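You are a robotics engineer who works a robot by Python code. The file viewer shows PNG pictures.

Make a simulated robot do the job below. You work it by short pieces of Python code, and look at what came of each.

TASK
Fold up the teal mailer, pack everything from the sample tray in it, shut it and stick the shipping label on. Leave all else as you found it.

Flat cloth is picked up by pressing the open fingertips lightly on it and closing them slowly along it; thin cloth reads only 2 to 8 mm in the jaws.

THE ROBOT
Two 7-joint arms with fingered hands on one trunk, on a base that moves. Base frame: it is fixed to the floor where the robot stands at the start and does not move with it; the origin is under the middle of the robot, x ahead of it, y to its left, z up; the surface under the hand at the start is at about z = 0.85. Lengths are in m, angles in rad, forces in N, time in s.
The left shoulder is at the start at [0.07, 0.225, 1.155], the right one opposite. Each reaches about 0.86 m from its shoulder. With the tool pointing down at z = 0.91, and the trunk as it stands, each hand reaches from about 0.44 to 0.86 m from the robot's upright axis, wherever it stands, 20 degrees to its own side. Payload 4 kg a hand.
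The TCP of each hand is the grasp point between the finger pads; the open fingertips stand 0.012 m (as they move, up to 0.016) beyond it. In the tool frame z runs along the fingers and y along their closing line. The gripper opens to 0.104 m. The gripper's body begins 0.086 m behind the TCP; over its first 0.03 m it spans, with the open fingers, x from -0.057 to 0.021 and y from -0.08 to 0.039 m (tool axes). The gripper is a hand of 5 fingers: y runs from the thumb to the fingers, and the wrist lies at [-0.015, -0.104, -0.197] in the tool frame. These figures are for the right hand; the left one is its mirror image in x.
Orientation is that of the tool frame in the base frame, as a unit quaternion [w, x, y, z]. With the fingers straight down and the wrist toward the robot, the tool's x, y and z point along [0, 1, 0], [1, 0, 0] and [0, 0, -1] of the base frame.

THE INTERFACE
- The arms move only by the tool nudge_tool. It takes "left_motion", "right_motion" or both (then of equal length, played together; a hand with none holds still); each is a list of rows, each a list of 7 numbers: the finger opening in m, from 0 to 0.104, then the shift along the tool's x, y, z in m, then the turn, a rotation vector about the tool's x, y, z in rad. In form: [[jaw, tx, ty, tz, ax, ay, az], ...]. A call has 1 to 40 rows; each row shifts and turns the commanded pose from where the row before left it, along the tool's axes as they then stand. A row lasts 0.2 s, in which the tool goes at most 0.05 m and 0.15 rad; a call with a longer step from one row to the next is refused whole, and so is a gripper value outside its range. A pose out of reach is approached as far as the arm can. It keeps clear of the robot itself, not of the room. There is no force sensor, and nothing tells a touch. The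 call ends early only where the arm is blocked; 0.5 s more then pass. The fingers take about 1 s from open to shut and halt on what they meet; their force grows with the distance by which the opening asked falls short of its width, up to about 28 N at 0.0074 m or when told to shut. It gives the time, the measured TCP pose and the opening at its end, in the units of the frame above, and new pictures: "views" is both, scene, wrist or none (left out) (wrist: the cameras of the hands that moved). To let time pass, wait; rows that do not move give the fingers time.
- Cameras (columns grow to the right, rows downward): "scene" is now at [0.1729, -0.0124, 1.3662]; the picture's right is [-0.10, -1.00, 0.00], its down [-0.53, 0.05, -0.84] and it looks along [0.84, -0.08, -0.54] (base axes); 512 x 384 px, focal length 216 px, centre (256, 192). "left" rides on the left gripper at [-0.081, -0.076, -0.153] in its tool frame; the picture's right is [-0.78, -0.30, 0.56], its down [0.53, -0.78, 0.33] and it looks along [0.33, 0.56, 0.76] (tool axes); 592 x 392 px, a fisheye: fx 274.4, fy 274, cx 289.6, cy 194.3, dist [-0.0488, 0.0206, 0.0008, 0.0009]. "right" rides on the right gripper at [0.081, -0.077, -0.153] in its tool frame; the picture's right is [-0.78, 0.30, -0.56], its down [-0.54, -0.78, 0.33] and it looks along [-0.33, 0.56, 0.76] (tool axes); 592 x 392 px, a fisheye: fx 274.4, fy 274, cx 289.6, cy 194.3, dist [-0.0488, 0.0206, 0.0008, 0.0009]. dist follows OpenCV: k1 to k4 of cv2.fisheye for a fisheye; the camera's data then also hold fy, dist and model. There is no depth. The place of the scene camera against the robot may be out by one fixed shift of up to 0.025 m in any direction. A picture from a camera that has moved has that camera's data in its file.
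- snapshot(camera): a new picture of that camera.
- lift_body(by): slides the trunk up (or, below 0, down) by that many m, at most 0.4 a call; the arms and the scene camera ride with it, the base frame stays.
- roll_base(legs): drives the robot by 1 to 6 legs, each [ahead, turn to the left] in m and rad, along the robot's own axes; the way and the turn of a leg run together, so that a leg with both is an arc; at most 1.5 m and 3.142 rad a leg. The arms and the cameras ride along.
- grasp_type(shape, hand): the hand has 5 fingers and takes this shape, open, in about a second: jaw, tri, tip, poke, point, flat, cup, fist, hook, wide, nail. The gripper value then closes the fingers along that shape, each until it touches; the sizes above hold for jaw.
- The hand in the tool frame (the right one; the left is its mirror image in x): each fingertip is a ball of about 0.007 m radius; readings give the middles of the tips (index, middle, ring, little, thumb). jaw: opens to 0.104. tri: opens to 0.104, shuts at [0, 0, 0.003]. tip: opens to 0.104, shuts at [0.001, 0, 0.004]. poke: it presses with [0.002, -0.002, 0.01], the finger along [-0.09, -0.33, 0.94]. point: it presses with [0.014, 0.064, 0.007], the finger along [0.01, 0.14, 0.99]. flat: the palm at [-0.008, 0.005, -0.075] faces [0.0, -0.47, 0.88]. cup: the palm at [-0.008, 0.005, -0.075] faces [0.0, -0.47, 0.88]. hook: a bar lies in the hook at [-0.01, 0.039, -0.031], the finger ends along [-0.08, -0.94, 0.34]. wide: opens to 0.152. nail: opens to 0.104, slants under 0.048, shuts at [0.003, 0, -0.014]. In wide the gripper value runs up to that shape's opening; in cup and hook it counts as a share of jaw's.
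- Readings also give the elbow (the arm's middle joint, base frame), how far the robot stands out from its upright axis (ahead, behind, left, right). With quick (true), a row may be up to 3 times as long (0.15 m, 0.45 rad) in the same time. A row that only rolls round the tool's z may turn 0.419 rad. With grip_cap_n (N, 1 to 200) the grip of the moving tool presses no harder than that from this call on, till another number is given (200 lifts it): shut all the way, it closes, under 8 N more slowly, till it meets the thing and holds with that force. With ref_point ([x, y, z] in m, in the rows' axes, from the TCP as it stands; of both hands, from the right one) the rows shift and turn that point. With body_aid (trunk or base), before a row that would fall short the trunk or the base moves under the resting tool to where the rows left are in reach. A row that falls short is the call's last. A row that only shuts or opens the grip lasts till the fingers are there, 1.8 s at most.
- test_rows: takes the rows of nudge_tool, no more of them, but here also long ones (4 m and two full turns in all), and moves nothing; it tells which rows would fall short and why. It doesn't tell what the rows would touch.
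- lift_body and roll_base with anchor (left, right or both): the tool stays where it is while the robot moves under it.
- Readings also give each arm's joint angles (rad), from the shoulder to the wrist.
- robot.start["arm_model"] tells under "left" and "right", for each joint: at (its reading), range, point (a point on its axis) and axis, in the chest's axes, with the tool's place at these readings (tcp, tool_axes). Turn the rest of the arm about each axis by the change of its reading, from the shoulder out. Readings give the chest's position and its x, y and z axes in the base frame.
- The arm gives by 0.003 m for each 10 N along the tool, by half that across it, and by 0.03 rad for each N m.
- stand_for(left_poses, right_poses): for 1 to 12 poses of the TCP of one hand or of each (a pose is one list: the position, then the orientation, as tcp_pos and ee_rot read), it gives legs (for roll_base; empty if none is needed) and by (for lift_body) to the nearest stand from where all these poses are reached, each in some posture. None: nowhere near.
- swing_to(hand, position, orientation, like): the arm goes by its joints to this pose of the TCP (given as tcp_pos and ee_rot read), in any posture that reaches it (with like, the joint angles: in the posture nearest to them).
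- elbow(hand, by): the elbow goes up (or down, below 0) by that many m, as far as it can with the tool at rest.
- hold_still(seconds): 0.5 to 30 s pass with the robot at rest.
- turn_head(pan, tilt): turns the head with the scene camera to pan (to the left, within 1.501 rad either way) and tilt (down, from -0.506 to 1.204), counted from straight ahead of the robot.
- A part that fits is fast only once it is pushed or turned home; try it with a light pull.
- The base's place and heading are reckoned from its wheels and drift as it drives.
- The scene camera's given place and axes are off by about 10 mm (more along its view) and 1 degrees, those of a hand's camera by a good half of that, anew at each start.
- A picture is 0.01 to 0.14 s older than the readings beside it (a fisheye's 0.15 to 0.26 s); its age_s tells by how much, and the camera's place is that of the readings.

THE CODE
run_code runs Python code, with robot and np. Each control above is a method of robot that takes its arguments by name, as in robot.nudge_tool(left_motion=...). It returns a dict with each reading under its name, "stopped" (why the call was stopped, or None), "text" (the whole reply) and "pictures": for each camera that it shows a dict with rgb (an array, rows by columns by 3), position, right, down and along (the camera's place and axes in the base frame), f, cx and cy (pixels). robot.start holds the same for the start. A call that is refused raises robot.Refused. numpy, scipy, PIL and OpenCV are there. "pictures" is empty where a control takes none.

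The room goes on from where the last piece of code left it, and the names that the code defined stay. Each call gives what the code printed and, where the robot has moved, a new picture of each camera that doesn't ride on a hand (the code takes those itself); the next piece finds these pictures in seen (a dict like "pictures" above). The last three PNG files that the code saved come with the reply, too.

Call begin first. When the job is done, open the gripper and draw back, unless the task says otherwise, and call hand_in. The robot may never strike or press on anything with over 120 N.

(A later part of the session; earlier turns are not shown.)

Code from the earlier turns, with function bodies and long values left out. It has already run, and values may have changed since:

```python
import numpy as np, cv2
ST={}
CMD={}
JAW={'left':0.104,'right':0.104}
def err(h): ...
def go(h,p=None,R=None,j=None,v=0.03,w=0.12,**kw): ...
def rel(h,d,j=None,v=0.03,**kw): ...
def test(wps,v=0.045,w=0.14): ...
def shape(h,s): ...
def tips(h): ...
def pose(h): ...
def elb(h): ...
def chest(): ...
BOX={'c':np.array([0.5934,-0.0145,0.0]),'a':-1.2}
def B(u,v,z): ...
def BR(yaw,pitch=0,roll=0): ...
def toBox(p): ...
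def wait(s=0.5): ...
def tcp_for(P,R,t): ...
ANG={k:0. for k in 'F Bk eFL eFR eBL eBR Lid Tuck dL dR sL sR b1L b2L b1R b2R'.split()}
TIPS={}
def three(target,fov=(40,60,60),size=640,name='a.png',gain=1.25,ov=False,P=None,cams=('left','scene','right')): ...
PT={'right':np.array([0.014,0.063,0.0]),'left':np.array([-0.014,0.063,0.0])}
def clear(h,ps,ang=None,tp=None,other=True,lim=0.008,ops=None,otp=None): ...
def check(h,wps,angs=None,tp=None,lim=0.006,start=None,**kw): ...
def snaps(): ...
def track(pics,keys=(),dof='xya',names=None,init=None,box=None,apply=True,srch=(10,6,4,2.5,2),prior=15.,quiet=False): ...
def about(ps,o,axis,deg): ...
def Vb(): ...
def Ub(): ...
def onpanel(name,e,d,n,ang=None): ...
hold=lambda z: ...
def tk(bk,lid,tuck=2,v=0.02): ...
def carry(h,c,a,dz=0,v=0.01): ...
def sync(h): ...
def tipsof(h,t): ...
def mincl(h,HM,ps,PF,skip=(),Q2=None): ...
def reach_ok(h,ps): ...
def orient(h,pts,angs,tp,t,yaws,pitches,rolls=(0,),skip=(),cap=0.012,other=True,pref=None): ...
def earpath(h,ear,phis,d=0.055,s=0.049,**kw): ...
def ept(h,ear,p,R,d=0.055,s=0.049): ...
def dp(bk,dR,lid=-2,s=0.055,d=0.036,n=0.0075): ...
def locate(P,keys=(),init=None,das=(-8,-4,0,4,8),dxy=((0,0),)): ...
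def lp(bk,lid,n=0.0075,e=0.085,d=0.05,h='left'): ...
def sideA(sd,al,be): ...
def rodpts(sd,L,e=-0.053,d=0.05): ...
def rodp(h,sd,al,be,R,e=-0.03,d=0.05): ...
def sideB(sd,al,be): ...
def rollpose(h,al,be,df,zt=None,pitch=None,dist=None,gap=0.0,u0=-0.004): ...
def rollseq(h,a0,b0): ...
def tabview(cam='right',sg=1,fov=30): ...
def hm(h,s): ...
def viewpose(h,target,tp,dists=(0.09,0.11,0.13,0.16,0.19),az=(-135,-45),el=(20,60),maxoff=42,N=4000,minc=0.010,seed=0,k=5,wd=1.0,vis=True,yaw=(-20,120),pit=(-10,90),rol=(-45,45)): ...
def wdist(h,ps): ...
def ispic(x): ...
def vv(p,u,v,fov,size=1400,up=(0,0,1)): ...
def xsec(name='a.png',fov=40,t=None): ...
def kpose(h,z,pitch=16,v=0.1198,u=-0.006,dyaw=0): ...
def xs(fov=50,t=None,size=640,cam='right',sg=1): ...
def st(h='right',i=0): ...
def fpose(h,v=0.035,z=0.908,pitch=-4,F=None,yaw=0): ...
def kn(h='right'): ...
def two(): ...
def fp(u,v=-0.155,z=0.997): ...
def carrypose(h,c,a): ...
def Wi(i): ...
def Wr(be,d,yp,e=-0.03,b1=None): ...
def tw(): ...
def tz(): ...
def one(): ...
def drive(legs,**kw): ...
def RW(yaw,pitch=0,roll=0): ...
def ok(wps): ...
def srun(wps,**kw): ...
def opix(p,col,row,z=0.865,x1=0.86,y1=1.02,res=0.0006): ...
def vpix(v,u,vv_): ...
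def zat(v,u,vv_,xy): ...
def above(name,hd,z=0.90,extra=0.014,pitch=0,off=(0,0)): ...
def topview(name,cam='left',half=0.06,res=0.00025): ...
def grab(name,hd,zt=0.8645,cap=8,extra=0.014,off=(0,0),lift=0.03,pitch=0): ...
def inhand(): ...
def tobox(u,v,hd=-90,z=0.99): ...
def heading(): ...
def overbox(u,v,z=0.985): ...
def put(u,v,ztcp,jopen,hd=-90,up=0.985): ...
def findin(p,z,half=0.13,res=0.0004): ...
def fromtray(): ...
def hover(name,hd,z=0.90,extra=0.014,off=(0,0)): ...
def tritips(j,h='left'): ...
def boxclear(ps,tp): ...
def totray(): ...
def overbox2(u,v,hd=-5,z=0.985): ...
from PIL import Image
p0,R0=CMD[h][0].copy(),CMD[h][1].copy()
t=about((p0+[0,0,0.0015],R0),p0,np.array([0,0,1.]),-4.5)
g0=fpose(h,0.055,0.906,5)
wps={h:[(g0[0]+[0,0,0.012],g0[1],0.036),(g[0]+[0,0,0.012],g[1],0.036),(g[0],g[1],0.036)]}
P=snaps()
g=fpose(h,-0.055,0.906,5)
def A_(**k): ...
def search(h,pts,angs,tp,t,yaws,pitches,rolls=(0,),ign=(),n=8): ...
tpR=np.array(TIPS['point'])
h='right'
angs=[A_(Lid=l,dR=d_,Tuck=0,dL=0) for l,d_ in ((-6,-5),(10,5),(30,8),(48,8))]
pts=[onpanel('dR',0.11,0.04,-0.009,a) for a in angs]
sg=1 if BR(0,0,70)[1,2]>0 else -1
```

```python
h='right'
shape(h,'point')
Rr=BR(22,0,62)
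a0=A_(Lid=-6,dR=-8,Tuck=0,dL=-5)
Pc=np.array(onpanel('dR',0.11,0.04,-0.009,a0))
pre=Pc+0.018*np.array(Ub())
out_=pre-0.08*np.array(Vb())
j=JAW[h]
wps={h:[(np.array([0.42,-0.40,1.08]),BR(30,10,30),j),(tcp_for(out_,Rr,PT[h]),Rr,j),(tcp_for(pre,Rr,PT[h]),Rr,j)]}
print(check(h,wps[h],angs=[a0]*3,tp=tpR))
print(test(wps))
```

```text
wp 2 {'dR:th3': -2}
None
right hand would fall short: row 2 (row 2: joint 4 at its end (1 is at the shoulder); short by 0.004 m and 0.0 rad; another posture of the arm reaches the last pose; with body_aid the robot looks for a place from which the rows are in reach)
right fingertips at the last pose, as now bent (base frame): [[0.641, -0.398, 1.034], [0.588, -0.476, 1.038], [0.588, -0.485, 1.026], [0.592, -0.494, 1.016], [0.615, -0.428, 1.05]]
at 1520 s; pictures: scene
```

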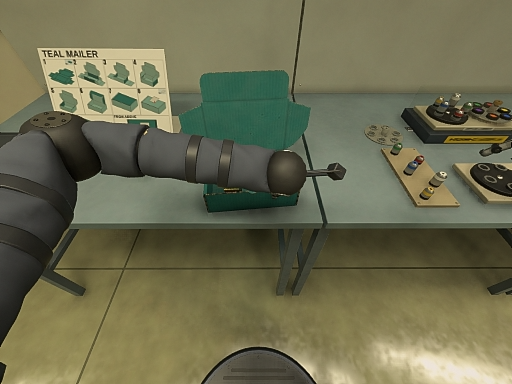

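```python
h='right'
print(wdist(h,pose(h)), wdist(h,(np.array([0.42,-0.40,1.08]),BR(30,10,30))))
Pc=np.array(onpanel('dR',0.11,0.046,-0.009,a0))
pre=Pc+0.009*np.array(Ub())
out_=pre-0.07*np.array(Vb())
wps={h:[(np.array([0.44,-0.47,1.06]),BR(38,10,15),j),(np.array([0.52,-0.36,1.06]),BR(30,5,45),j),(tcp_for(out_,Rr,PT[h]),Rr,j),(tcp_for(pre,Rr,PT[h]),Rr,j)]}
print([wdist(h,w[:2])[0] for w in wps[h]])
print(check(h,wps[h],angs=[a0]*4,tp=tpR))
srun({h:wps[h][:3]},v=0.035)
P=snaps()
locate(P,['Lid','dR','dL','Tuck'],das=(0,))
three(B(0.06,-0.12,1.0),fov=(55,60,60),P=P,ov=True)
```

```text
(0.482, array([ 0.284, -0.384,  0.065])) (0.527, array([ 0.408, -0.328,  0.063]))
[0.563, 0.626, 0.635, 0.609]
 wp 3 {'dR:idx3': 5, 'dR:th3': 6}
None
right at [ 0.5748 -0.247   1.0208] err mm [ 0.9 -0.5 -0.3] deg [ 0.  -0.  -0.2] open 0.0
track c [0.5017 0.0032 0.    ] a 4.8 d {'x': -0.6, 'y': -0.0, 'a': 0.8} {'Lid': -6.7, 'dR': -6.8, 'dL': -4.6, 'Tuck': -0.3} n 861 med 0.45
at 1524 s; pictures: scene, a.png
```

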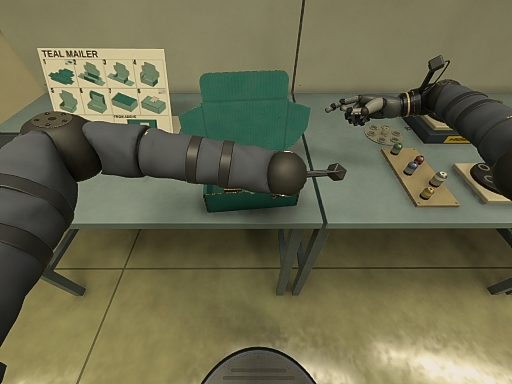

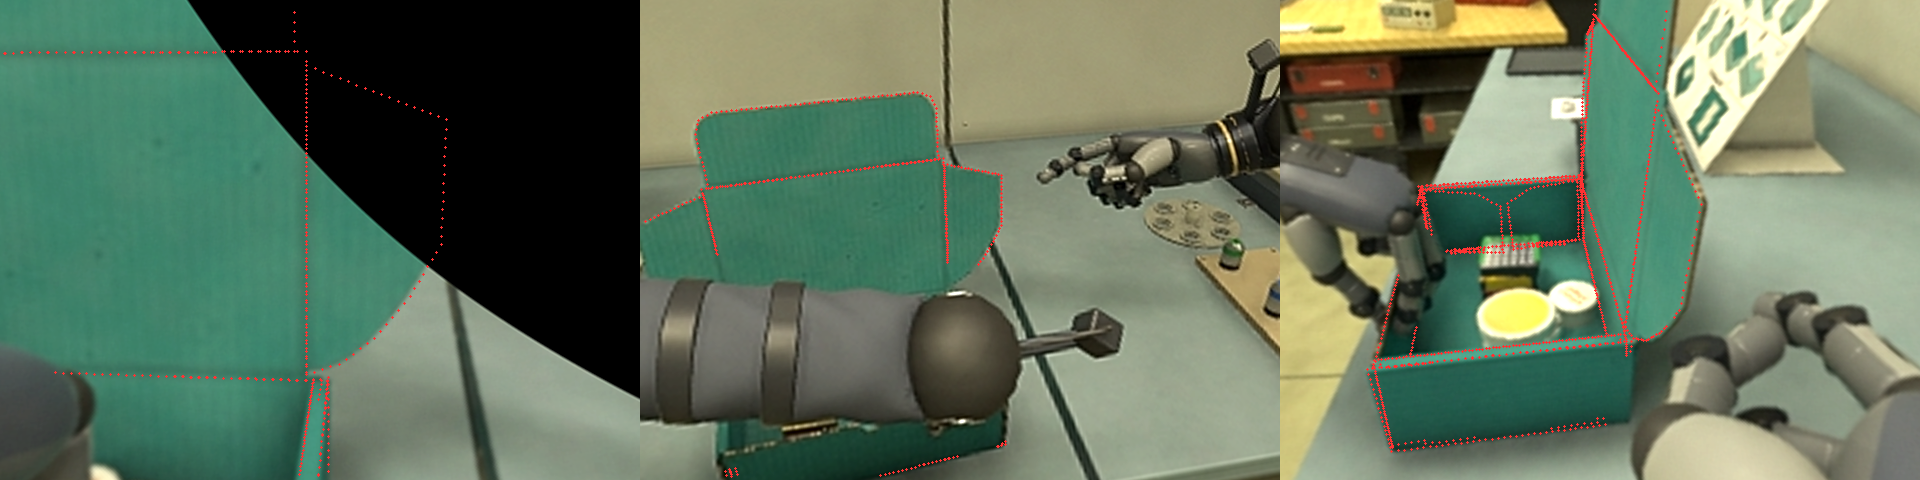

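```python
h='right'
print(JAW)
p_,R_=pose(h)
tt=np.array(tips(h)); print(tt); print(np.round((tt-p_)@R_,4))
print(toBox(tt[0]))
print(ST['text'][:1500] if 'text' in ST else ST.keys())
```

```text
{'left': 0.0, 'right': 0.104}
[[ 0.6279 -0.2141  1.0335]
 [ 0.5927 -0.2996  1.0383]
 [ 0.5955 -0.3115  1.0278]
 [ 0.5997 -0.3199  1.0196]
 [ 0.6106 -0.2479  1.0488]]
[[ 0.014   0.0621 -0.0006]
 [-0.0104 -0.0073 -0.0569]
 [-0.0253 -0.01   -0.0625]
 [-0.0369 -0.01   -0.0669]
 [ 0.0169  0.0317 -0.0279]]
[ 0.1075 -0.2271  1.0335]
dict_keys(['stopped', 't', 'left_tcp_pos', 'left_ee_rot', 'left_opening', 'left_shape', 'left_fingertips', 'left_joint angles', 'left_elbow', 'right_tcp_pos', 'right_ee_rot', 'right_opening', 'right_shape', 'right_fingertips', 'right_joint angles', 'right_elbow', 'trunk travel left (down, up)', 'robot x, y, heading', 'stands out', 'chest position', 'chest axes', 'head pan, tilt', 'arm_model', "left joints allow a turn about the tool's z of", 'left hand out of reach, approached as far as the arm can', "right joints allow a turn about the tool's z of", 'right hand out of reach, approached as far as the arm can'])
at 1524 s; pictures: none, as the robot has not moved
```

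```python
h='right'; j=0.104
Rr=BR(22,0,62)
def fw(h,R,s,d,n,name=None,**k):
    a=A_(**k); name=name or ('dR' if h=='right' else 'dL')
    return (tcp_for(np.array(onpanel(name,s,d,n,a)),R,PT[h]),R,0.104),a
w0,a0=fw(h,Rr,0.11,0.046,-0.018,Lid=-6.5,dR=-7)
L=[(w0,a0)]+[fw(h,Rr,0.11,0.046,-0.009,Lid=l,dR=d_) for l,d_ in ((-6,-6),(2,0),(10,5),(18,8),(25,10))]
wps={h:[x[0] for x in L]}
print(check(h,wps[h],angs=[x[1] for x in L],tp=tpR,lim=0.0))
srun(wps,v=0.012)
print(err('left'))
P=snaps()
locate(P,['Lid','dR','dL','Tuck'],init=dict(Lid=22,dR=12),das=(-3,0,3))
three(B(0.03,-0.05,1.0),fov=(75,60,65),P=P,ov=True)
```

```text
wp 1 {'dR:idx3': -2}
 wp 2 {'dR:idx3': -2}
 wp 3 {'dR:idx3': -1}
 wp 4 {'dR:idx3': -1}
 wp 5 {'dR:idx3': -1}
None
right at [ 0.491  -0.1862  1.0117] err mm [1.1 0.9 0.4] deg [-0.  -0.  -0.1] open 0.096
(array([-0.002 , -0.0001,  0.0016]), array([-0.132 , -0.0475,  0.0633]))
track c [0.4978 0.0032 0.    ] a 5.2 d {'x': -0.7, 'y': 0.6, 'a': 0.4} {'Lid': 17.0, 'dR': 18.1, 'dL': -12.6, 'Tuck': 24.1} n 579 med 0.40
at 1528 s; pictures: scene, a.png
```

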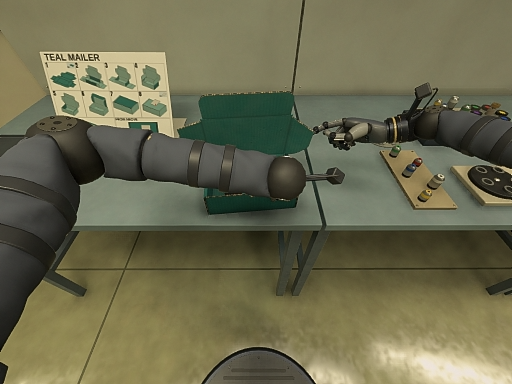

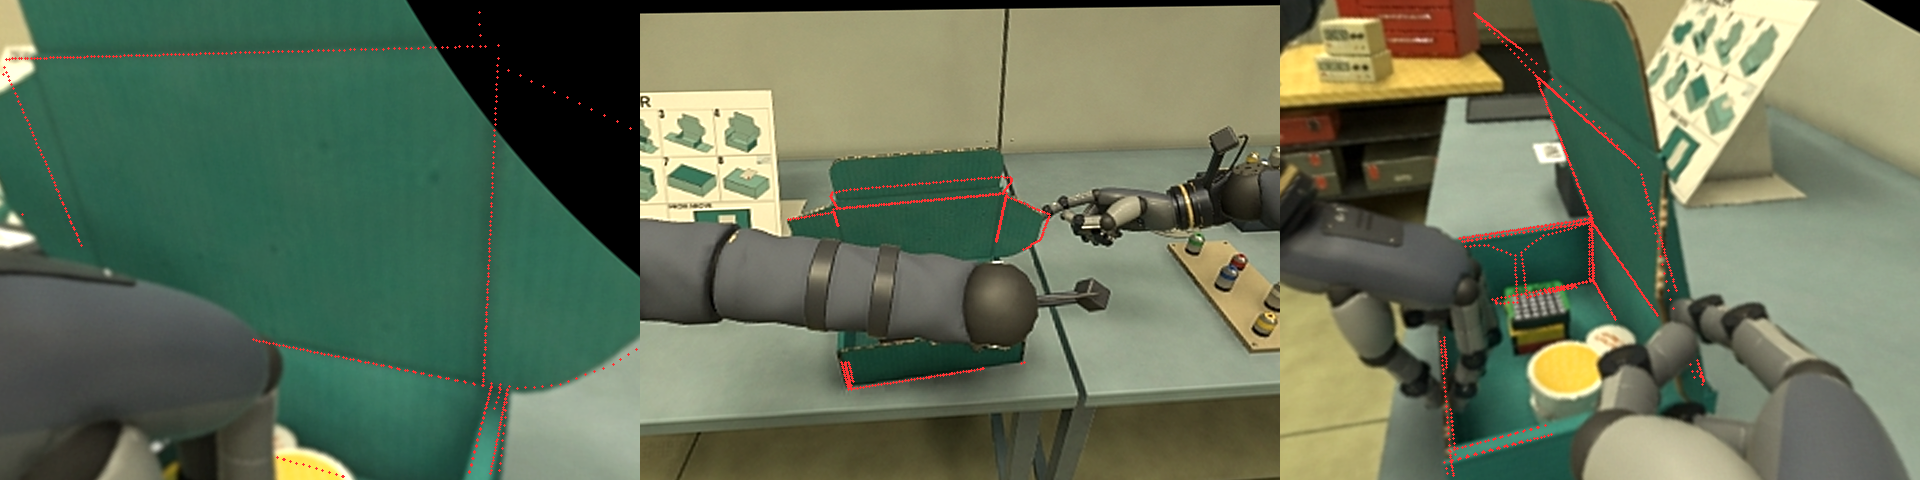

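```python
ANG['Tuck']=0
track(P,['Lid','dR','dL','Tuck'],init=dict(Tuck=0,dL=-5))
def inpanel(name,Pw,a=None):
    o=np.array(onpanel(name,0,0,0,a)); e=np.array(onpanel(name,1,0,0,a))-o; d=np.array(onpanel(name,0,1,0,a))-o; n=np.array(onpanel(name,0,0,1,a))-o
    q=np.array(Pw)-o; return np.round([q@e,q@d,q@n],4)
tt=np.array(tips('right')); print(inpanel('dR',tt[0]), inpanel('dR',tt[4]))
p_,R_=pose('right'); print(np.round((tt-p_)@R_,4)[0])
three(tt[0],fov=(60,25,35),P=P,ov=False)
```

```text
track c [0.498  0.0029 0.    ] a 5.2 d {'x': 0.2, 'y': -0.3, 'a': -0.0} {'Lid': 12.8, 'dR': 20.6, 'dL': -1.2, 'Tuck': 2.7} n 723 med 0.46
[0.1068 0.0494 0.0014] [0.1275 0.0865 0.0043]
[0.0139 0.0631 0.0007]
at 1528 s; pictures: a.png
```

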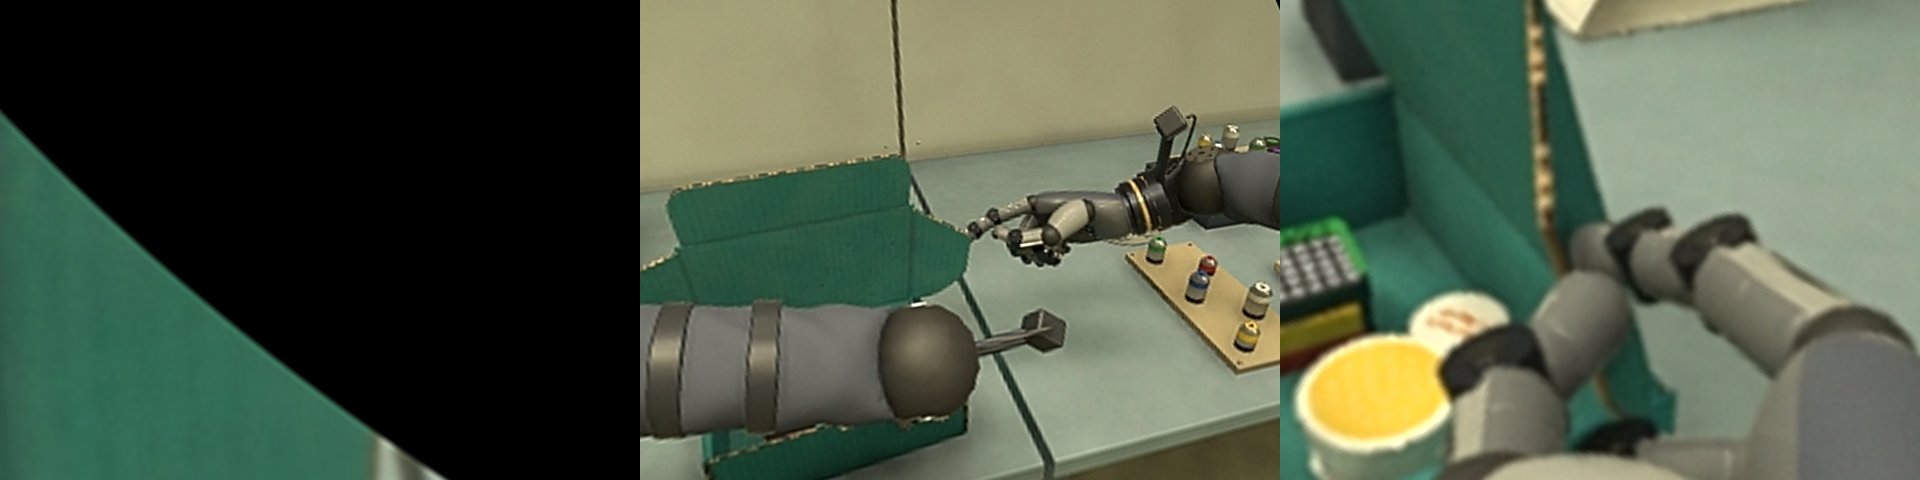

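```python
three(B(0.03,-0.05,0.98),fov=(85,50,70),P=P,ov=True,size=800)
ims=[P[c]['rgb'] for c in ('left','right')]
Image.fromarray(np.hstack(ims)).resize((592*3,392*3//2),Image.LANCZOS).save('b.png')
```

```text
at 1528 s; pictures: b.png
```

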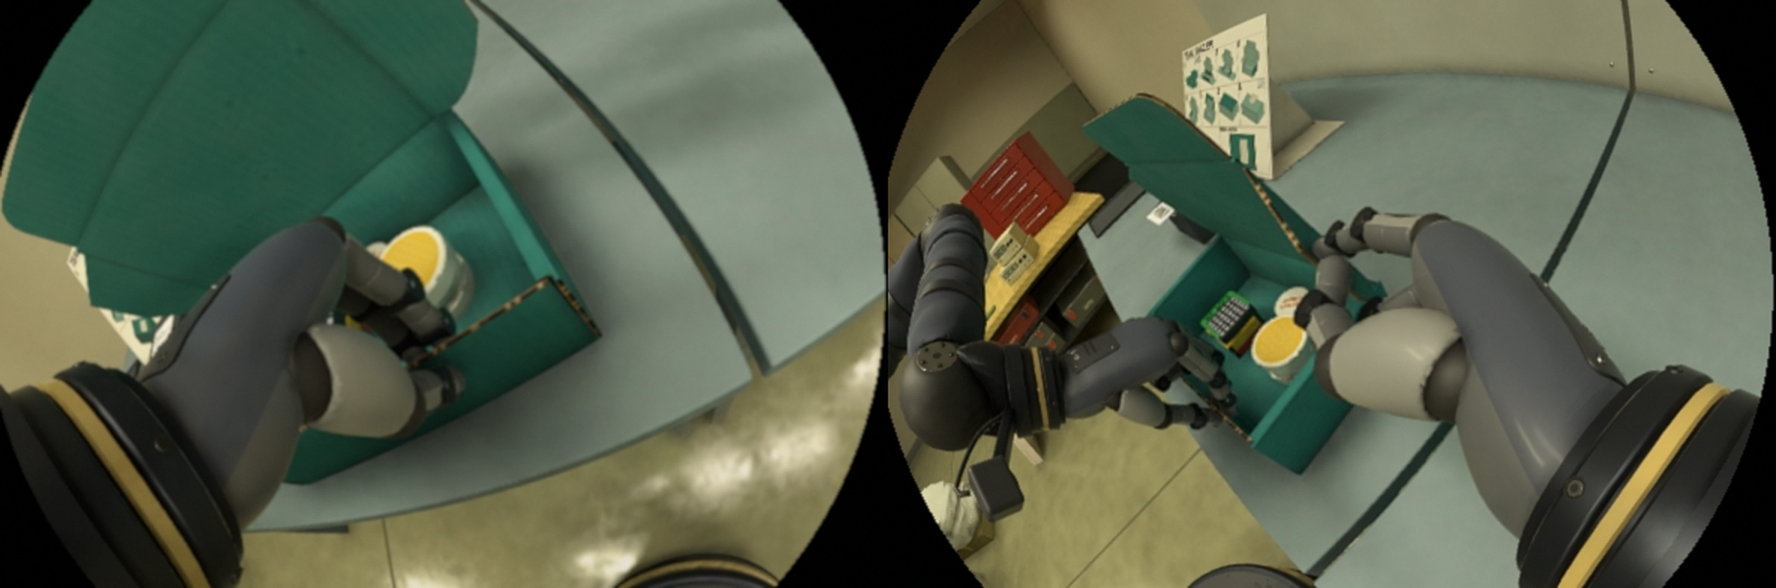

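```python
print(track(P,['Lid','dR','dL','Tuck','Bk'],init=dict(Tuck=0,dL=-3,Lid=16,dR=20,Bk=93),apply=False,srch=(14,10,6,4,2.5,2))[0])
three(B(0.03,-0.05,0.98),fov=(85,50,70),P=P,ov=True)
```

```text
track c [0.4981 0.0035 0.    ] a 5.1 d {'x': 0.1, 'y': 0.6, 'a': -0.1} {'Lid': 12.9, 'dR': 33.1, 'dL': -1.2, 'Tuck': 2.3, 'Bk': 91.7} n 718 med 0.45
{'F': 92.4, 'Bk': np.float64(91.70485206076995), 'eFL': np.float64(97.35338713631955), 'eFR': np.float64(94.20486896027852), 'eBL': np.float64(94.75471760674851), 'eBR': np.float64(94.18338992194616), 'Lid': np.float64(12.93433864678078), 'Tuck': np.float64(2.3492685239545565), 'dL': np.float64(-1.2413086303970764), 'dR': np.float64(33.137250834716376), 'sL': np.float64(90.43756206363722), 'sR': np.float64(90.28707702047461), 'b1L': 90, 'b2L': 90, 'b1R': 90, 'b2R': 90}
at 1528 s; pictures: a.png
```

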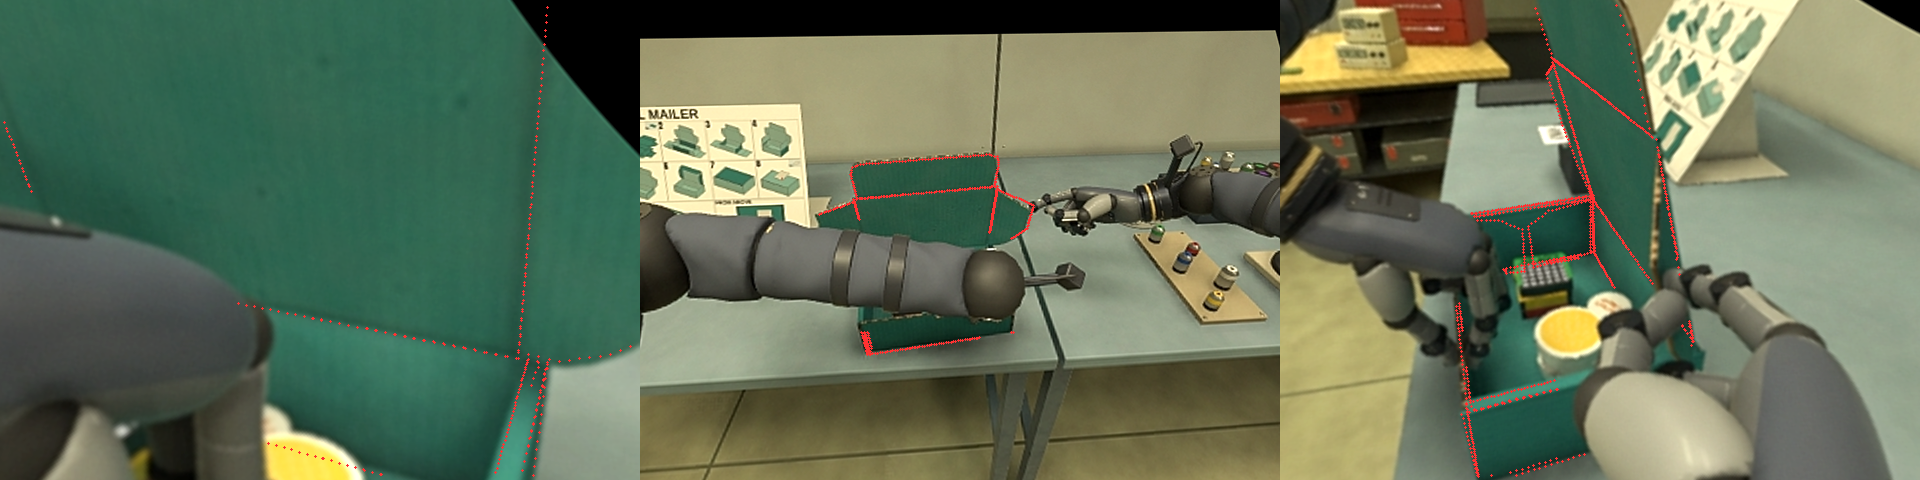

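```python
h='right'
ANG.update(Lid=12.9,dR=33,dL=-1.2,Tuck=2.3)
L=[fw(h,Rr,0.11,0.048,-0.009,Lid=l,dR=d_) for l,d_ in ((8,25),(3,15),(-2,5))]+[fw(h,Rr,0.11,0.048,-0.013,Lid=-4,dR=-2)]
wps={h:[x[0] for x in L]}
srun(wps,v=0.012)
P=snaps()
track(P,['Lid','dR','dL','Tuck'],init=dict(Lid=0,dR=12),srch=(14,10,6,4,2.5,2))
tt=np.array(tips('right')); print(inpanel('dR',tt[0]), err('left'))
three(B(0.03,-0.05,0.98),fov=(85,50,70),P=P,ov=True)
```

```text
right at [ 0.554  -0.1818  1.021 ] err mm [-0.6 -0.1 -0.9] deg [ 0.1 -0.   0.1] open 0.0001
track c [0.5047 0.0043 0.    ] a 4.8 d {'x': 6.7, 'y': 1.5, 'a': -1.3} {'Lid': 1.6, 'dR': 7.1, 'dL': 0.3, 'Tuck': 2.8} n 777 med 0.55
[ 0.108   0.0452 -0.0236] (array([-0.0019,  0.    ,  0.0016]), array([-0.132 , -0.0475,  0.0633]))
at 1530 s; pictures: scene, a.png
```

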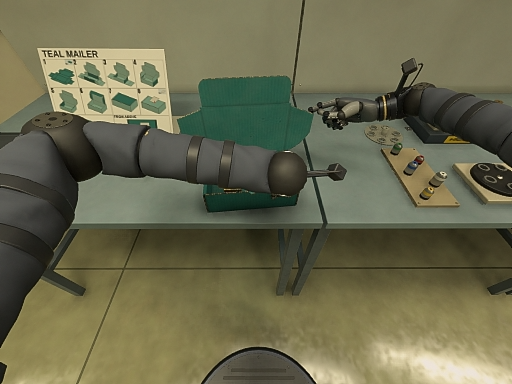

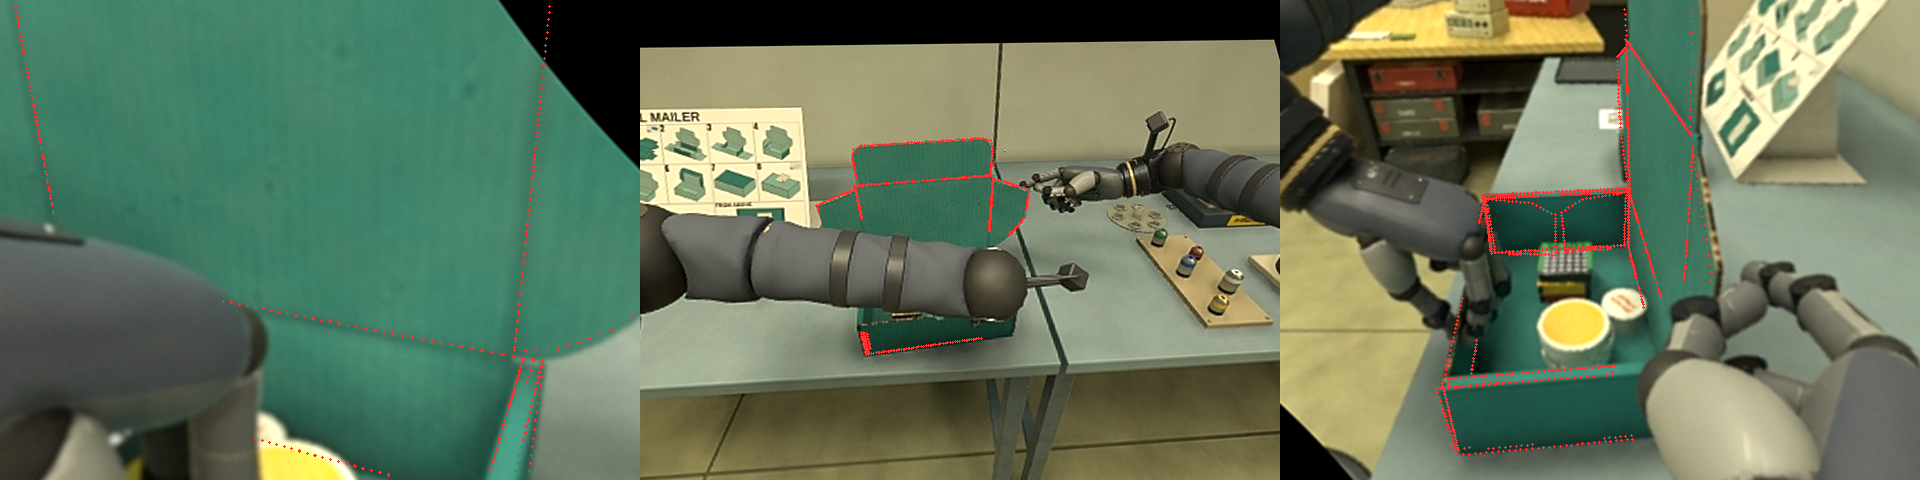

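```python
BOX['c']=np.array([0.4984,0.0035,0]); BOX['a']=5.0
track(P,['Lid','dR','dL','Tuck'],dof='a',init=dict(Lid=-1,dR=7))
track(P,['Lid','dR','dL','Tuck'],dof='xya',srch=(4,2.5,2))
h='right'
angs=[A_(Lid=l,dR=8) for l in (0,15,30,48)]
pts=[onpanel('dR',0.125,0.010,-0.009,a) for a in angs]
o=search(h,pts,angs,tpR,PT[h],(15,22,30,38),(0,-15,-30),(20,35,50,62),ign=('idx3',),n=20)
```

```text
track c [0.4984 0.0035 0.    ] a 5.0 d {'a': 0.1} {'Lid': -0.7, 'dR': 6.6, 'dL': -2.7, 'Tuck': 5.3} n 766 med 0.55
track c [0.4996 0.0037 0.    ] a 4.9 d {'x': 1.2, 'y': 0.2, 'a': -0.4} {'Lid': -0.3, 'dR': 6.4, 'dL': -1.7, 'Tuck': 5.1} n 765 med 0.59
(14, 38, -30, 50, ('dR', 'idx2'), 0.58, 0.675)
(13, 30, -30, 50, ('dR', 'idx2'), 0.554, 0.649)
(12, 30, -30, 35, ('dR', 'idx2'), 0.551, 0.649)
(12, 30, -30, 62, ('dR', 'idx2'), 0.553, 0.645)
(12, 38, -30, 35, ('dR', 'idx2'), 0.572, 0.67)
(12, 38, -30, 62, ('dR', 'mid1'), 0.582, 0.674)
(11, 22, -30, 35, ('dR', 'idx2'), 0.53, 0.628)
(11, 22, -30, 50, ('dR', 'idx2'), 0.528, 0.623)
(11, 22, -30, 62, ('dR', 'idx2'), 0.523, 0.615)
(10, 15, -30, 20, ('dR', 'idx2'), 0.514, 0.613)
(10, 15, -30, 35, ('dR', 'idx2'), 0.511, 0.609)
(10, 15, -30, 50, ('dR', 'idx2'), 0.504, 0.599)
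(10, 22, -30, 20, ('dR', 'idx2'), 0.527, 0.626)
(10, 30, -30, 20, ('dR', 'idx2'), 0.542, 0.642)
(10, 38, -15, 35, ('dR', 'idx2'), 0.535, 0.631)
(10, 38, -30, 20, ('dR', 'idx2'), 0.557, 0.657)
(9, 15, -30, 62, ('dR', 'idx2'), 0.496, 0.588)
(9, 22, -15, 50, ('dR', 'idx2'), 0.494, 0.586)
(9, 30, -15, 35, ('dR', 'idx2'), 0.51, 0.605)
(9, 30, -15, 50, ('dR', 'mid1'), 0.524, 0.616)
at 1530 s; pictures: none, as the robot has not moved
```

```python
h='right'
R2=BR(15,-25,52)
L=[fw(h,R2,0.12,0.046,-0.022,Lid=0,dR=6.5),fw(h,R2,0.12,0.004,-0.015,Lid=0,dR=6.5)]+[fw(h,R2,0.12,0.004,-0.009,Lid=l,dR=6.5) for l in (0,8,16,24,32)]
wps={h:[x[0] for x in L]}
print(check(h,wps[h],angs=[x[1] for x in L],tp=tpR,lim=0.003))
srun(wps,v=0.012,w=0.08)
print(err('left'))
P=snaps()
track(P,['Lid','dR','dL','Tuck'],init=dict(Lid=30,dR=7),dof='a',srch=(14,10,6,4,2.5,2))
track(P,['Lid','dR','dL','Tuck'],dof='xya',srch=(4,2.5,2))
tt=np.array(tips('right')); print(inpanel('dR',tt[0]))
three(B(0.03,-0.05,0.98),fov=(85,50,70),P=P,ov=True)
```

```text
wp 2 {'Lid:idx3': 0, 'dR:idx3': -1}
 wp 3 {'Lid:idx3': 0, 'dR:idx3': -1}
 wp 4 {'Lid:idx3': 0, 'dR:idx3': -1}
 wp 5 {'Lid:idx3': 0, 'dR:idx3': -1}
 wp 6 {'Lid:idx3': 0, 'dR:idx3': -1}
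None
Traceback (most recent call last):
  File "code249", line 6, in <module>
    srun(wps,v=0.012,w=0.08)
    ~~~~^^^^^^^^^^^^^^^^^^^^
  File "code201", line 5, in srun
    def srun(wps,**kw): ok(wps); return run(wps,**kw)
                        ~~^^^^^
  File "code201", line 4, in ok
    if bad: raise RuntimeError(bad[0][:260])
            ^^^^^^^^^^^^^^^^^^^^^^^^^^^^^^^^
RuntimeError: right hand would fall short: row 1, 2, 3, 4, 5, 6, 7 (row 1: joint 3, 7 at its end (1 is at the shoulder); short by 0.008 m and 0.087 rad; another posture of the arm reaches the last pose; with body_aid the robot looks for a place from which the rows are in re
at 1530 s; pictures: scene
```

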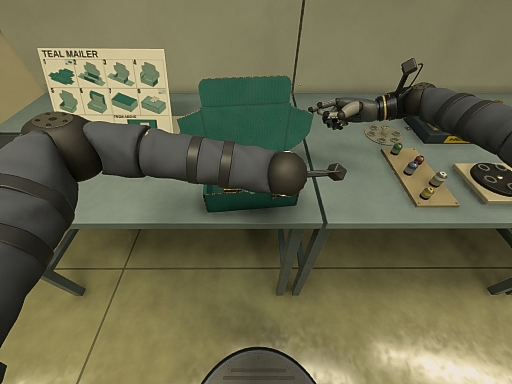

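```python
h='right'
print(np.round(ST['right_joint angles'],2), [np.round(j_['range'],2).tolist() for j_ in robot.start['arm_model']['right']['joints']] if 'joints' in robot.start['arm_model']['right'] else robot.start['arm_model']['right'].keys())
print(elb('right'), chest())
def tryok(wps):
    try: ok(wps); return 'ok'
    except RuntimeError as e: return str(e)[28:130]
for (y,p_,r) in ((22,0,62),(30,0,62),(22,-10,62),(22,-10,45),(30,-10,45),(30,0,45),(30,-15,35),(38,-15,35),(22,-15,35),(22,-15,20),(30,-15,20),(15,-15,20),(10,-20,10)):
    R2=BR(y,p_,r)
    L=[fw(h,R2,0.12,0.046,-0.022,Lid=0,dR=6.5),fw(h,R2,0.12,0.004,-0.015,Lid=0,dR=6.5)]+[fw(h,R2,0.12,0.004,-0.009,Lid=l,dR=6.5) for l in (0,16,32,46)]
    m=min([(c[2],c[:2]) for x in L for c in clear(h,x[0][:2],x[1],tpR,lim=0.03) if c[1]!='idx3'])
    print((y,p_,r),m,tryok({h:[x[0] for x in L]}))
```

```text
[ 1.56  0.65 -1.78  0.86 -0.21  1.12  2.82] dict_keys(['at', 'range', 'point', 'axis', 'slides', 'tcp', 'tool_axes'])
[ 0.2401 -0.4251  1.1522] (array([-0.0958, -0.0108,  1.1591]), array([[ 0.9997,  0.0225, -0.0002],
       [-0.0225,  0.9997, -0.    ],
       [ 0.0002,  0.    ,  1.    ]]))
(22, 0, 62) (-5, ('dR', 'th3')) ok
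(30, 0, 62) (-6, ('dR', 'mid1')) ok
(22, -10, 62) (-3, ('dR', 'mid1')) ok
(22, -10, 45) (1, ('dR', 'th3')) ok
(30, -10, 45) (0, ('dR', 'mid1')) ok
(30, 0, 45) (-5, ('dR', 'mid1')) ok
(30, -15, 35) (4, ('dR', 'th3')) ok
(38, -15, 35) (4, ('dR', 'mid1'))  row 1 (row 1: joint 4 at its end (1 is at the shoulder); short by 0.005 m and 0.07 rad; another postu
(22, -15, 35) (3, ('dR', 'th3')) ok
(22, -15, 20) (4, ('dR', 'th3'))  row 5, 6 (row 5: joint 3, 7 at its end (1 is at the shoulder); short by 0.024 m and 0.017 rad; anothe
(30, -15, 20) (4, ('dR', 'th3')) ok
(15, -15, 20) (4, ('dR', 'th3'))  row 1, 2, 3, 4, 5, 6 (row 1: joint 3, 7 at its end (1 is at the shoulder); short by 0.003 m and 0.052
(10, -20, 10) (2, ('Lid', 'th3'))  row 1, 2, 3, 4, 5, 6 (row 1: joint 3, 7 at its end (1 is at the shoulder); short by 0.013 m and 0.279
at 1530 s; pictures: scene
```

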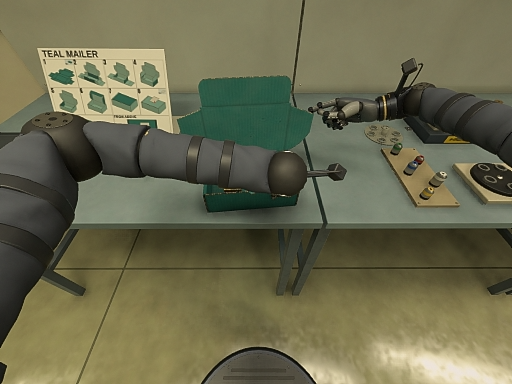

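```python
h='right'
print(np.round(robot.start['arm_model']['right']['range'],2))
R2=BR(28,-14,37)
L=[fw(h,R2,0.12,0.046,-0.018,Lid=0,dR=6.5),fw(h,R2,0.12,0.004,-0.013,Lid=0,dR=6.5)]+[fw(h,R2,0.12,0.004,-0.009,Lid=l,dR=6.5) for l in (0,8,16,24,32)]
wps={h:[x[0] for x in L]}
srun(wps,v=0.012,w=0.08)
print(err('left'))
P=snaps()
track(P,['Lid','dR','dL','Tuck'],init=dict(Lid=30,dR=7),dof='a',srch=(14,10,6,4,2.5,2))
track(P,['Lid','dR','dL','Tuck'],dof='xya',srch=(4,2.5,2))
tt=np.array(tips('right')); print(inpanel('dR',tt[0]))
three(B(0.03,-0.05,0.98),fov=(85,50,70),P=P,ov=True)
```

```text
[[-1.15  2.97]
 [-0.4   2.57]
 [-2.57  2.57]
 [ 0.03  2.51]
 [-2.86  2.86]
 [-2.01  2.01]
 [-3.    3.  ]]
right at [ 0.4814 -0.1557  1.0368] err mm [ 1.5 -0.6  0.2] deg [ 0.1  0.1 -0.1] open 0.0001
(array([-0.0019, -0.0003,  0.    ]), array([-0.132 , -0.0475,  0.0633]))
track c [0.4996 0.0037 0.    ] a 4.8 d {'a': -0.3} {'Lid': 28.2, 'dR': 7.7, 'dL': 1.7, 'Tuck': 9.9} n 536 med 0.46
track c [0.5013 0.0044 0.    ] a 4.8 d {'x': 1.7, 'y': 0.7, 'a': -0.2} {'Lid': 28.6, 'dR': 9.2, 'dL': 2.8, 'Tuck': 9.9} n 539 med 0.41
[ 0.1211  0.0062 -0.0031]
at 1534 s; pictures: scene, a.png
```

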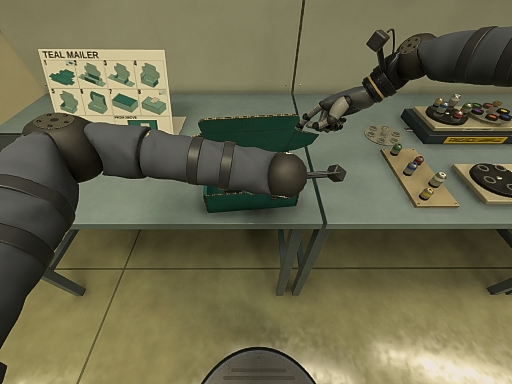

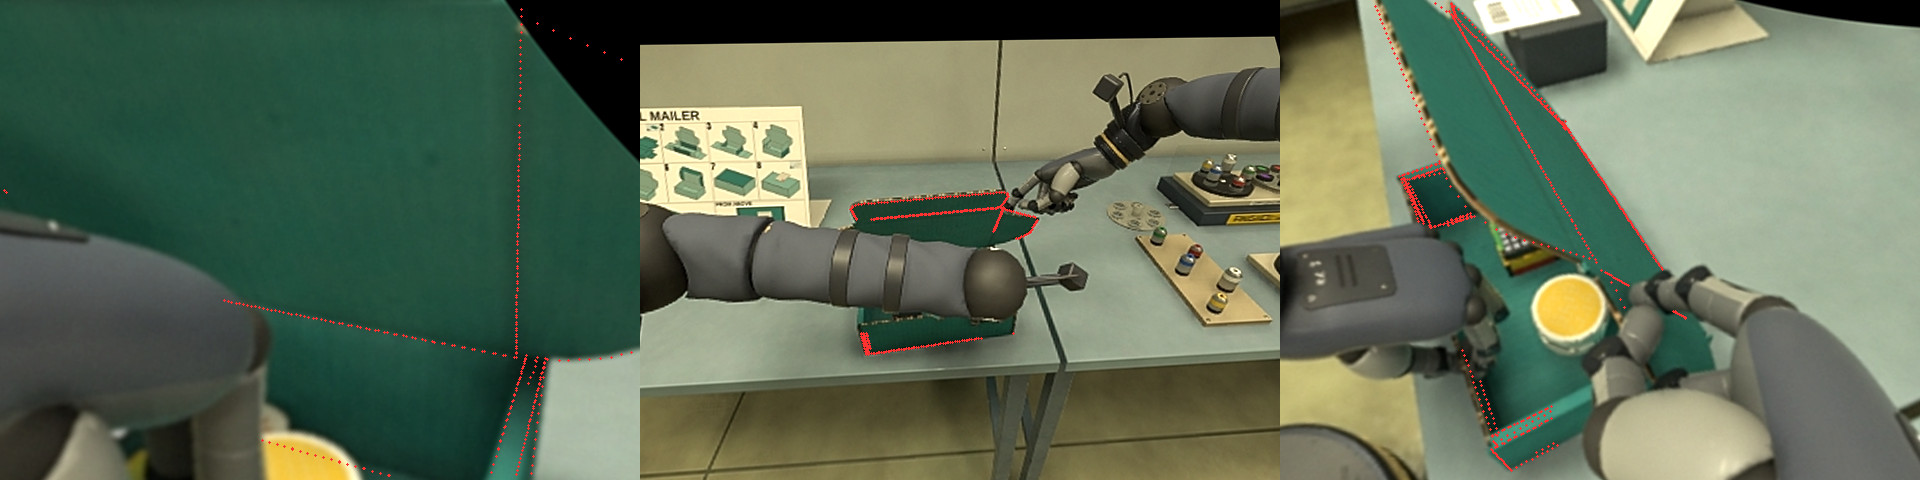

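```python
h='right'
for l in (40,44,47):
    print(l,[c for c in clear('left',pose('left'),A_(Lid=l,Tuck=10),tritips(0.004,'left'),other=False,lim=0.04) if c[0] in('Lid','Tuck','dR','dL')])
BOX['c']=np.array([0.4996,0.0037,0])
L=[fw(h,R2,0.12,0.004,-0.009,Lid=l,dR=6.5) for l in (38,44)]
srun({h:[x[0] for x in L]},v=0.012,w=0.08)
P=snaps()
track(P,['Lid','dR','dL','Tuck'],init=dict(Lid=41,dR=7),dof='a',srch=(10,6,4,2.5,2))
L=[fw(h,R2,0.12,0.004,-0.009,Lid=l,dR=6.5) for l in (36,28,20,12)]+[fw(h,R2,0.12,0.004,-0.012,Lid=6,dR=6.5)]
srun({h:[x[0] for x in L]},v=0.012,w=0.08)
P=snaps()
track(P,['Lid','dR','dL','Tuck'],init=dict(Lid=15,dR=7,Tuck=5),dof='a',srch=(14,10,6,4,2.5,2))
tt=np.array(tips('right')); print(inpanel('dR',tt[0]))
three(B(0.03,-0.05,0.98),fov=(85,50,70),P=P,ov=True)
```

```text
40 []
44 [('Tuck', 'palm', 38), ('Tuck', 'wrist', 27)]
47 [('Lid', 'palm', 33), ('Tuck', 'palm', 27), ('Tuck', 'wrist', 16)]
right at [ 0.461  -0.1572  1.0226] err mm [ 1.7 -0.4  0.7] deg [ 0.1 -0.1 -0.2] open 0.0001
track c [0.4996 0.0037 0.    ] a 4.7 d {'a': -0.3} {'Lid': 43.2, 'dR': -0.9, 'dL': 0.0, 'Tuck': 2.0} n 424 med 0.40
right at [ 0.535  -0.1514  1.0512] err mm [ 0.8 -0.4 -1.3] deg [0.1 0.2 0.1] open 0.0001
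track c [0.4996 0.0037 0.    ] a 4.1 d {'a': -1.8} {'Lid': 15.1, 'dR': 5.2, 'dL': 5.3, 'Tuck': 19.8} n 556 med 0.78
[ 0.1153  0.0026 -0.0314]
at 1538 s; pictures: scene, a.png
```

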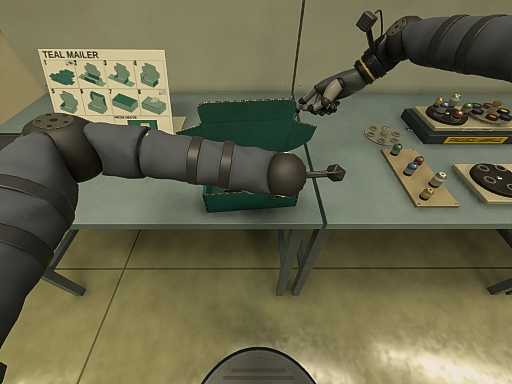

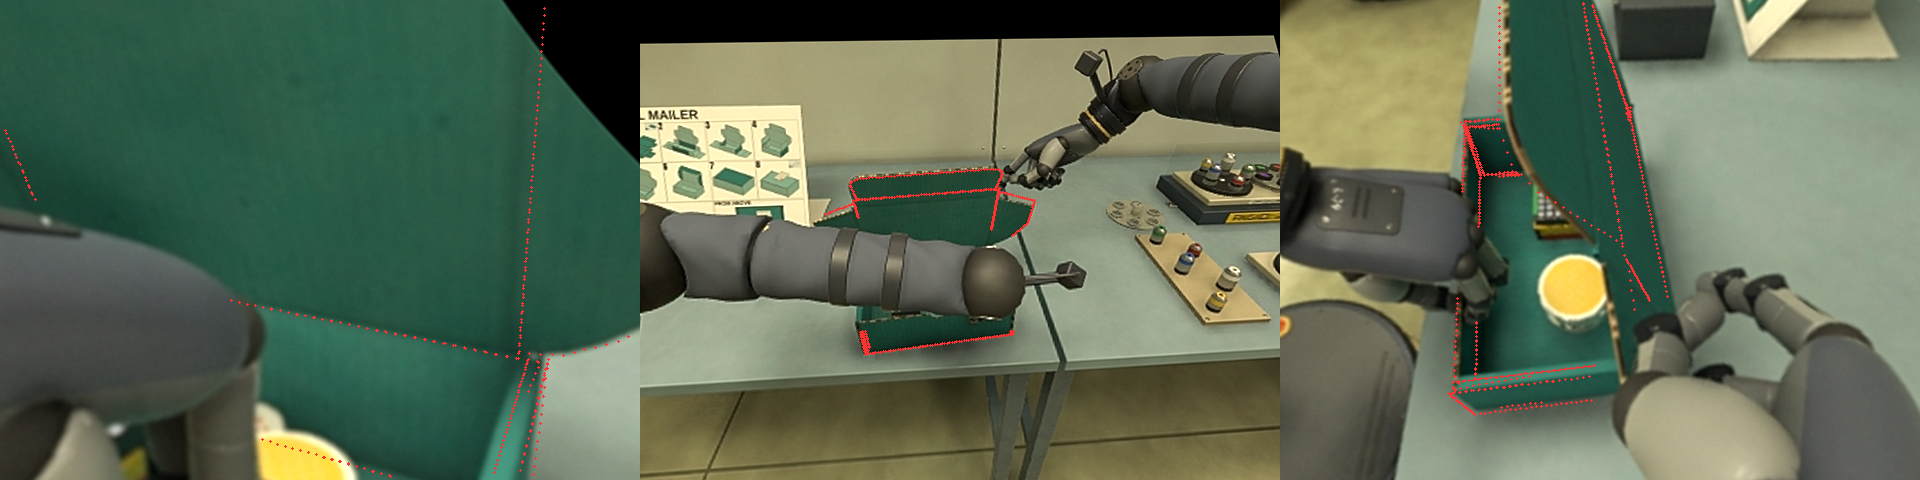

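```python
def multi(P,keys,inits,dof='xya',srch=(10,6,4,2.5,2)):
    b0={'c':BOX['c'].copy(),'a':BOX['a']}; res=[]
    for i in inits:
        a,b=track(P,keys,init=i,box={'c':b0['c'].copy(),'a':b0['a']},dof=dof,apply=False,srch=srch)
        res.append((a,b))
    return res
ANG['Tuck']=3
r=multi(P,['Lid','dR','dL','Tuck'],[dict(Lid=l,Tuck=3,dR=6,dL=0) for l in (17,20,23,26)])
```

```text
track c [0.5026 0.0064 0.    ] a 4.3 d {'x': 3.0, 'y': 2.7, 'a': 0.4} {'Lid': 21.2, 'dR': 5.7, 'dL': -0.4, 'Tuck': 0.6} n 599 med 0.45
track c [0.5026 0.0064 0.    ] a 4.2 d {'x': 3.0, 'y': 2.7, 'a': 0.4} {'Lid': 21.5, 'dR': 5.3, 'dL': -0.8, 'Tuck': -0.4} n 601 med 0.44
track c [0.5024 0.0062 0.    ] a 4.2 d {'x': 2.8, 'y': 2.5, 'a': 0.2} {'Lid': 21.5, 'dR': 4.5, 'dL': -0.9, 'Tuck': 2.1} n 593 med 0.43
track c [0.5014 0.0057 0.    ] a 3.7 d {'x': 1.8, 'y': 2.0, 'a': -1.3} {'Lid': 21.6, 'dR': 1.1, 'dL': -0.8, 'Tuck': 1.9} n 567 med 0.41
at 1538 s; pictures: none, as the robot has not moved
```

```python
h='right'
ANG.update(Lid=21.5,dR=5,dL=-0.8,Tuck=1); BOX['c']=np.array([0.502,0.006,0]); BOX['a']=4.2
def mincl2(h,L,tp,ign=('idx3',)):
    return min([(c[2],c[:2],i) for i,x in enumerate(L) for c in clear(h,x[0][:2],x[1],tp,lim=0.04) if c[1] not in ign]+[(40,None,-1)])
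for (y,p_,r) in ((22,0,62),(28,-14,37),(30,0,45),(30,-10,45),(40,0,45),(45,10,30),(30,10,60)):
    R3=BR(y,p_,r)
    L=[fw(h,R3,0.10,0.045,-0.03,Lid=21.5,dR=5),fw(h,R3,0.088,0.047,-0.012,Lid=21.5,dR=5)]+[fw(h,R3,0.088,0.047,-0.009,Lid=23,dR=d_) for d_ in (10,25,40,55,70,85)]
    print((y,p_,r),mincl2(h,L,tpR),mincl2(h,L,tpR,ign=('idx3','idx2')),tryok({h:[x[0] for x in L]}))
```

```text
(22, 0, 62) (6, ('dR', 'th3'), 1) (6, ('dR', 'th3'), 1) ok
(28, -14, 37) (2, ('dR', 'th3'), 1) (2, ('dR', 'th3'), 1) ok
(30, 0, 45) (4, ('dR', 'th3'), 1) (4, ('dR', 'th3'), 1) ok
(30, -10, 45) (5, ('dR', 'th3'), 1) (5, ('dR', 'th3'), 1) ok
(40, 0, 45) (9, ('dR', 'th3'), 1) (9, ('dR', 'th3'), 1) ok
(45, 10, 30) (7, ('dR', 'th3'), 1) (7, ('dR', 'th3'), 1) ok
(30, 10, 60) (10, ('dR', 'th3'), 1) (10, ('dR', 'th3'), 1) ok
at 1538 s; pictures: scene
```

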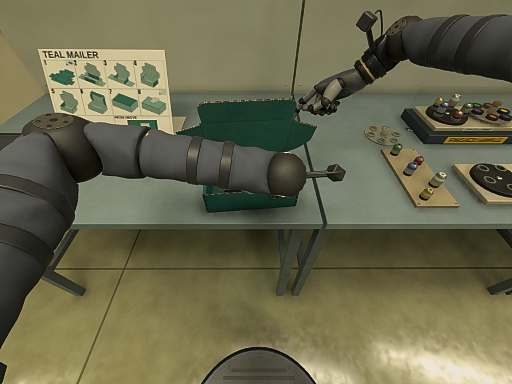

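```python
h='right'
R3=BR(35,5,52)
L=[fw(h,R3,0.11,0.047,-0.025,Lid=21.5,dR=5),fw(h,R3,0.085,0.047,-0.012,Lid=21.5,dR=5)]+[fw(h,R3,0.085,0.047,-0.008,Lid=l,dR=d_) for l,d_ in ((23,10),(25,25),(25,40),(25,55))]
print(mincl2(h,L,tpR))
srun({h:[x[0] for x in L]},v=0.012,w=0.08)
print(err('left'))
P=snaps()
r=multi(P,['Lid','dR','dL','Tuck'],[dict(Lid=l,Tuck=1,dR=d_,dL=0) for l,d_ in ((25,55),(30,42),(34,30))])
ANG.update(r[1][0]); BOX.update(r[1][1])
tt=np.array(tips('right')); print(inpanel('dR',tt[0]))
three(B(0.03,-0.08,0.97),fov=(75,40,60),P=P,ov=True)
```

```text
(9, ('dR', 'th3'), 1)
right at [ 0.484  -0.1886  0.9724] err mm [ 5.5 -4.3  3.2] deg [ 0.4 -0.4 -1.7] open 0.0001
(array([-0.0015,  0.0018, -0.0002]), array([ 0.1788, -0.0078,  0.3232]))
track c [0.5012 0.0074 0.    ] a 5.0 d {'x': -0.8, 'y': 1.4, 'a': 2.5} {'Lid': 26.4, 'dR': 35.2, 'dL': -1.6, 'Tuck': 3.7} n 630 med 0.47
track c [0.5012 0.0075 0.    ] a 5.0 d {'x': -0.8, 'y': 1.5, 'a': 2.5} {'Lid': 26.5, 'dR': 35.1, 'dL': -1.7, 'Tuck': 3.3} n 629 med 0.46
track c [0.5021 0.0071 0.    ] a 3.9 d {'x': 0.1, 'y': 1.1, 'a': -0.8} {'Lid': 32.4, 'dR': 18.7, 'dL': -6.7, 'Tuck': 6.6} n 496 med 0.62
[ 0.0846  0.0448 -0.0069]
at 1542 s; pictures: scene, a.png
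```

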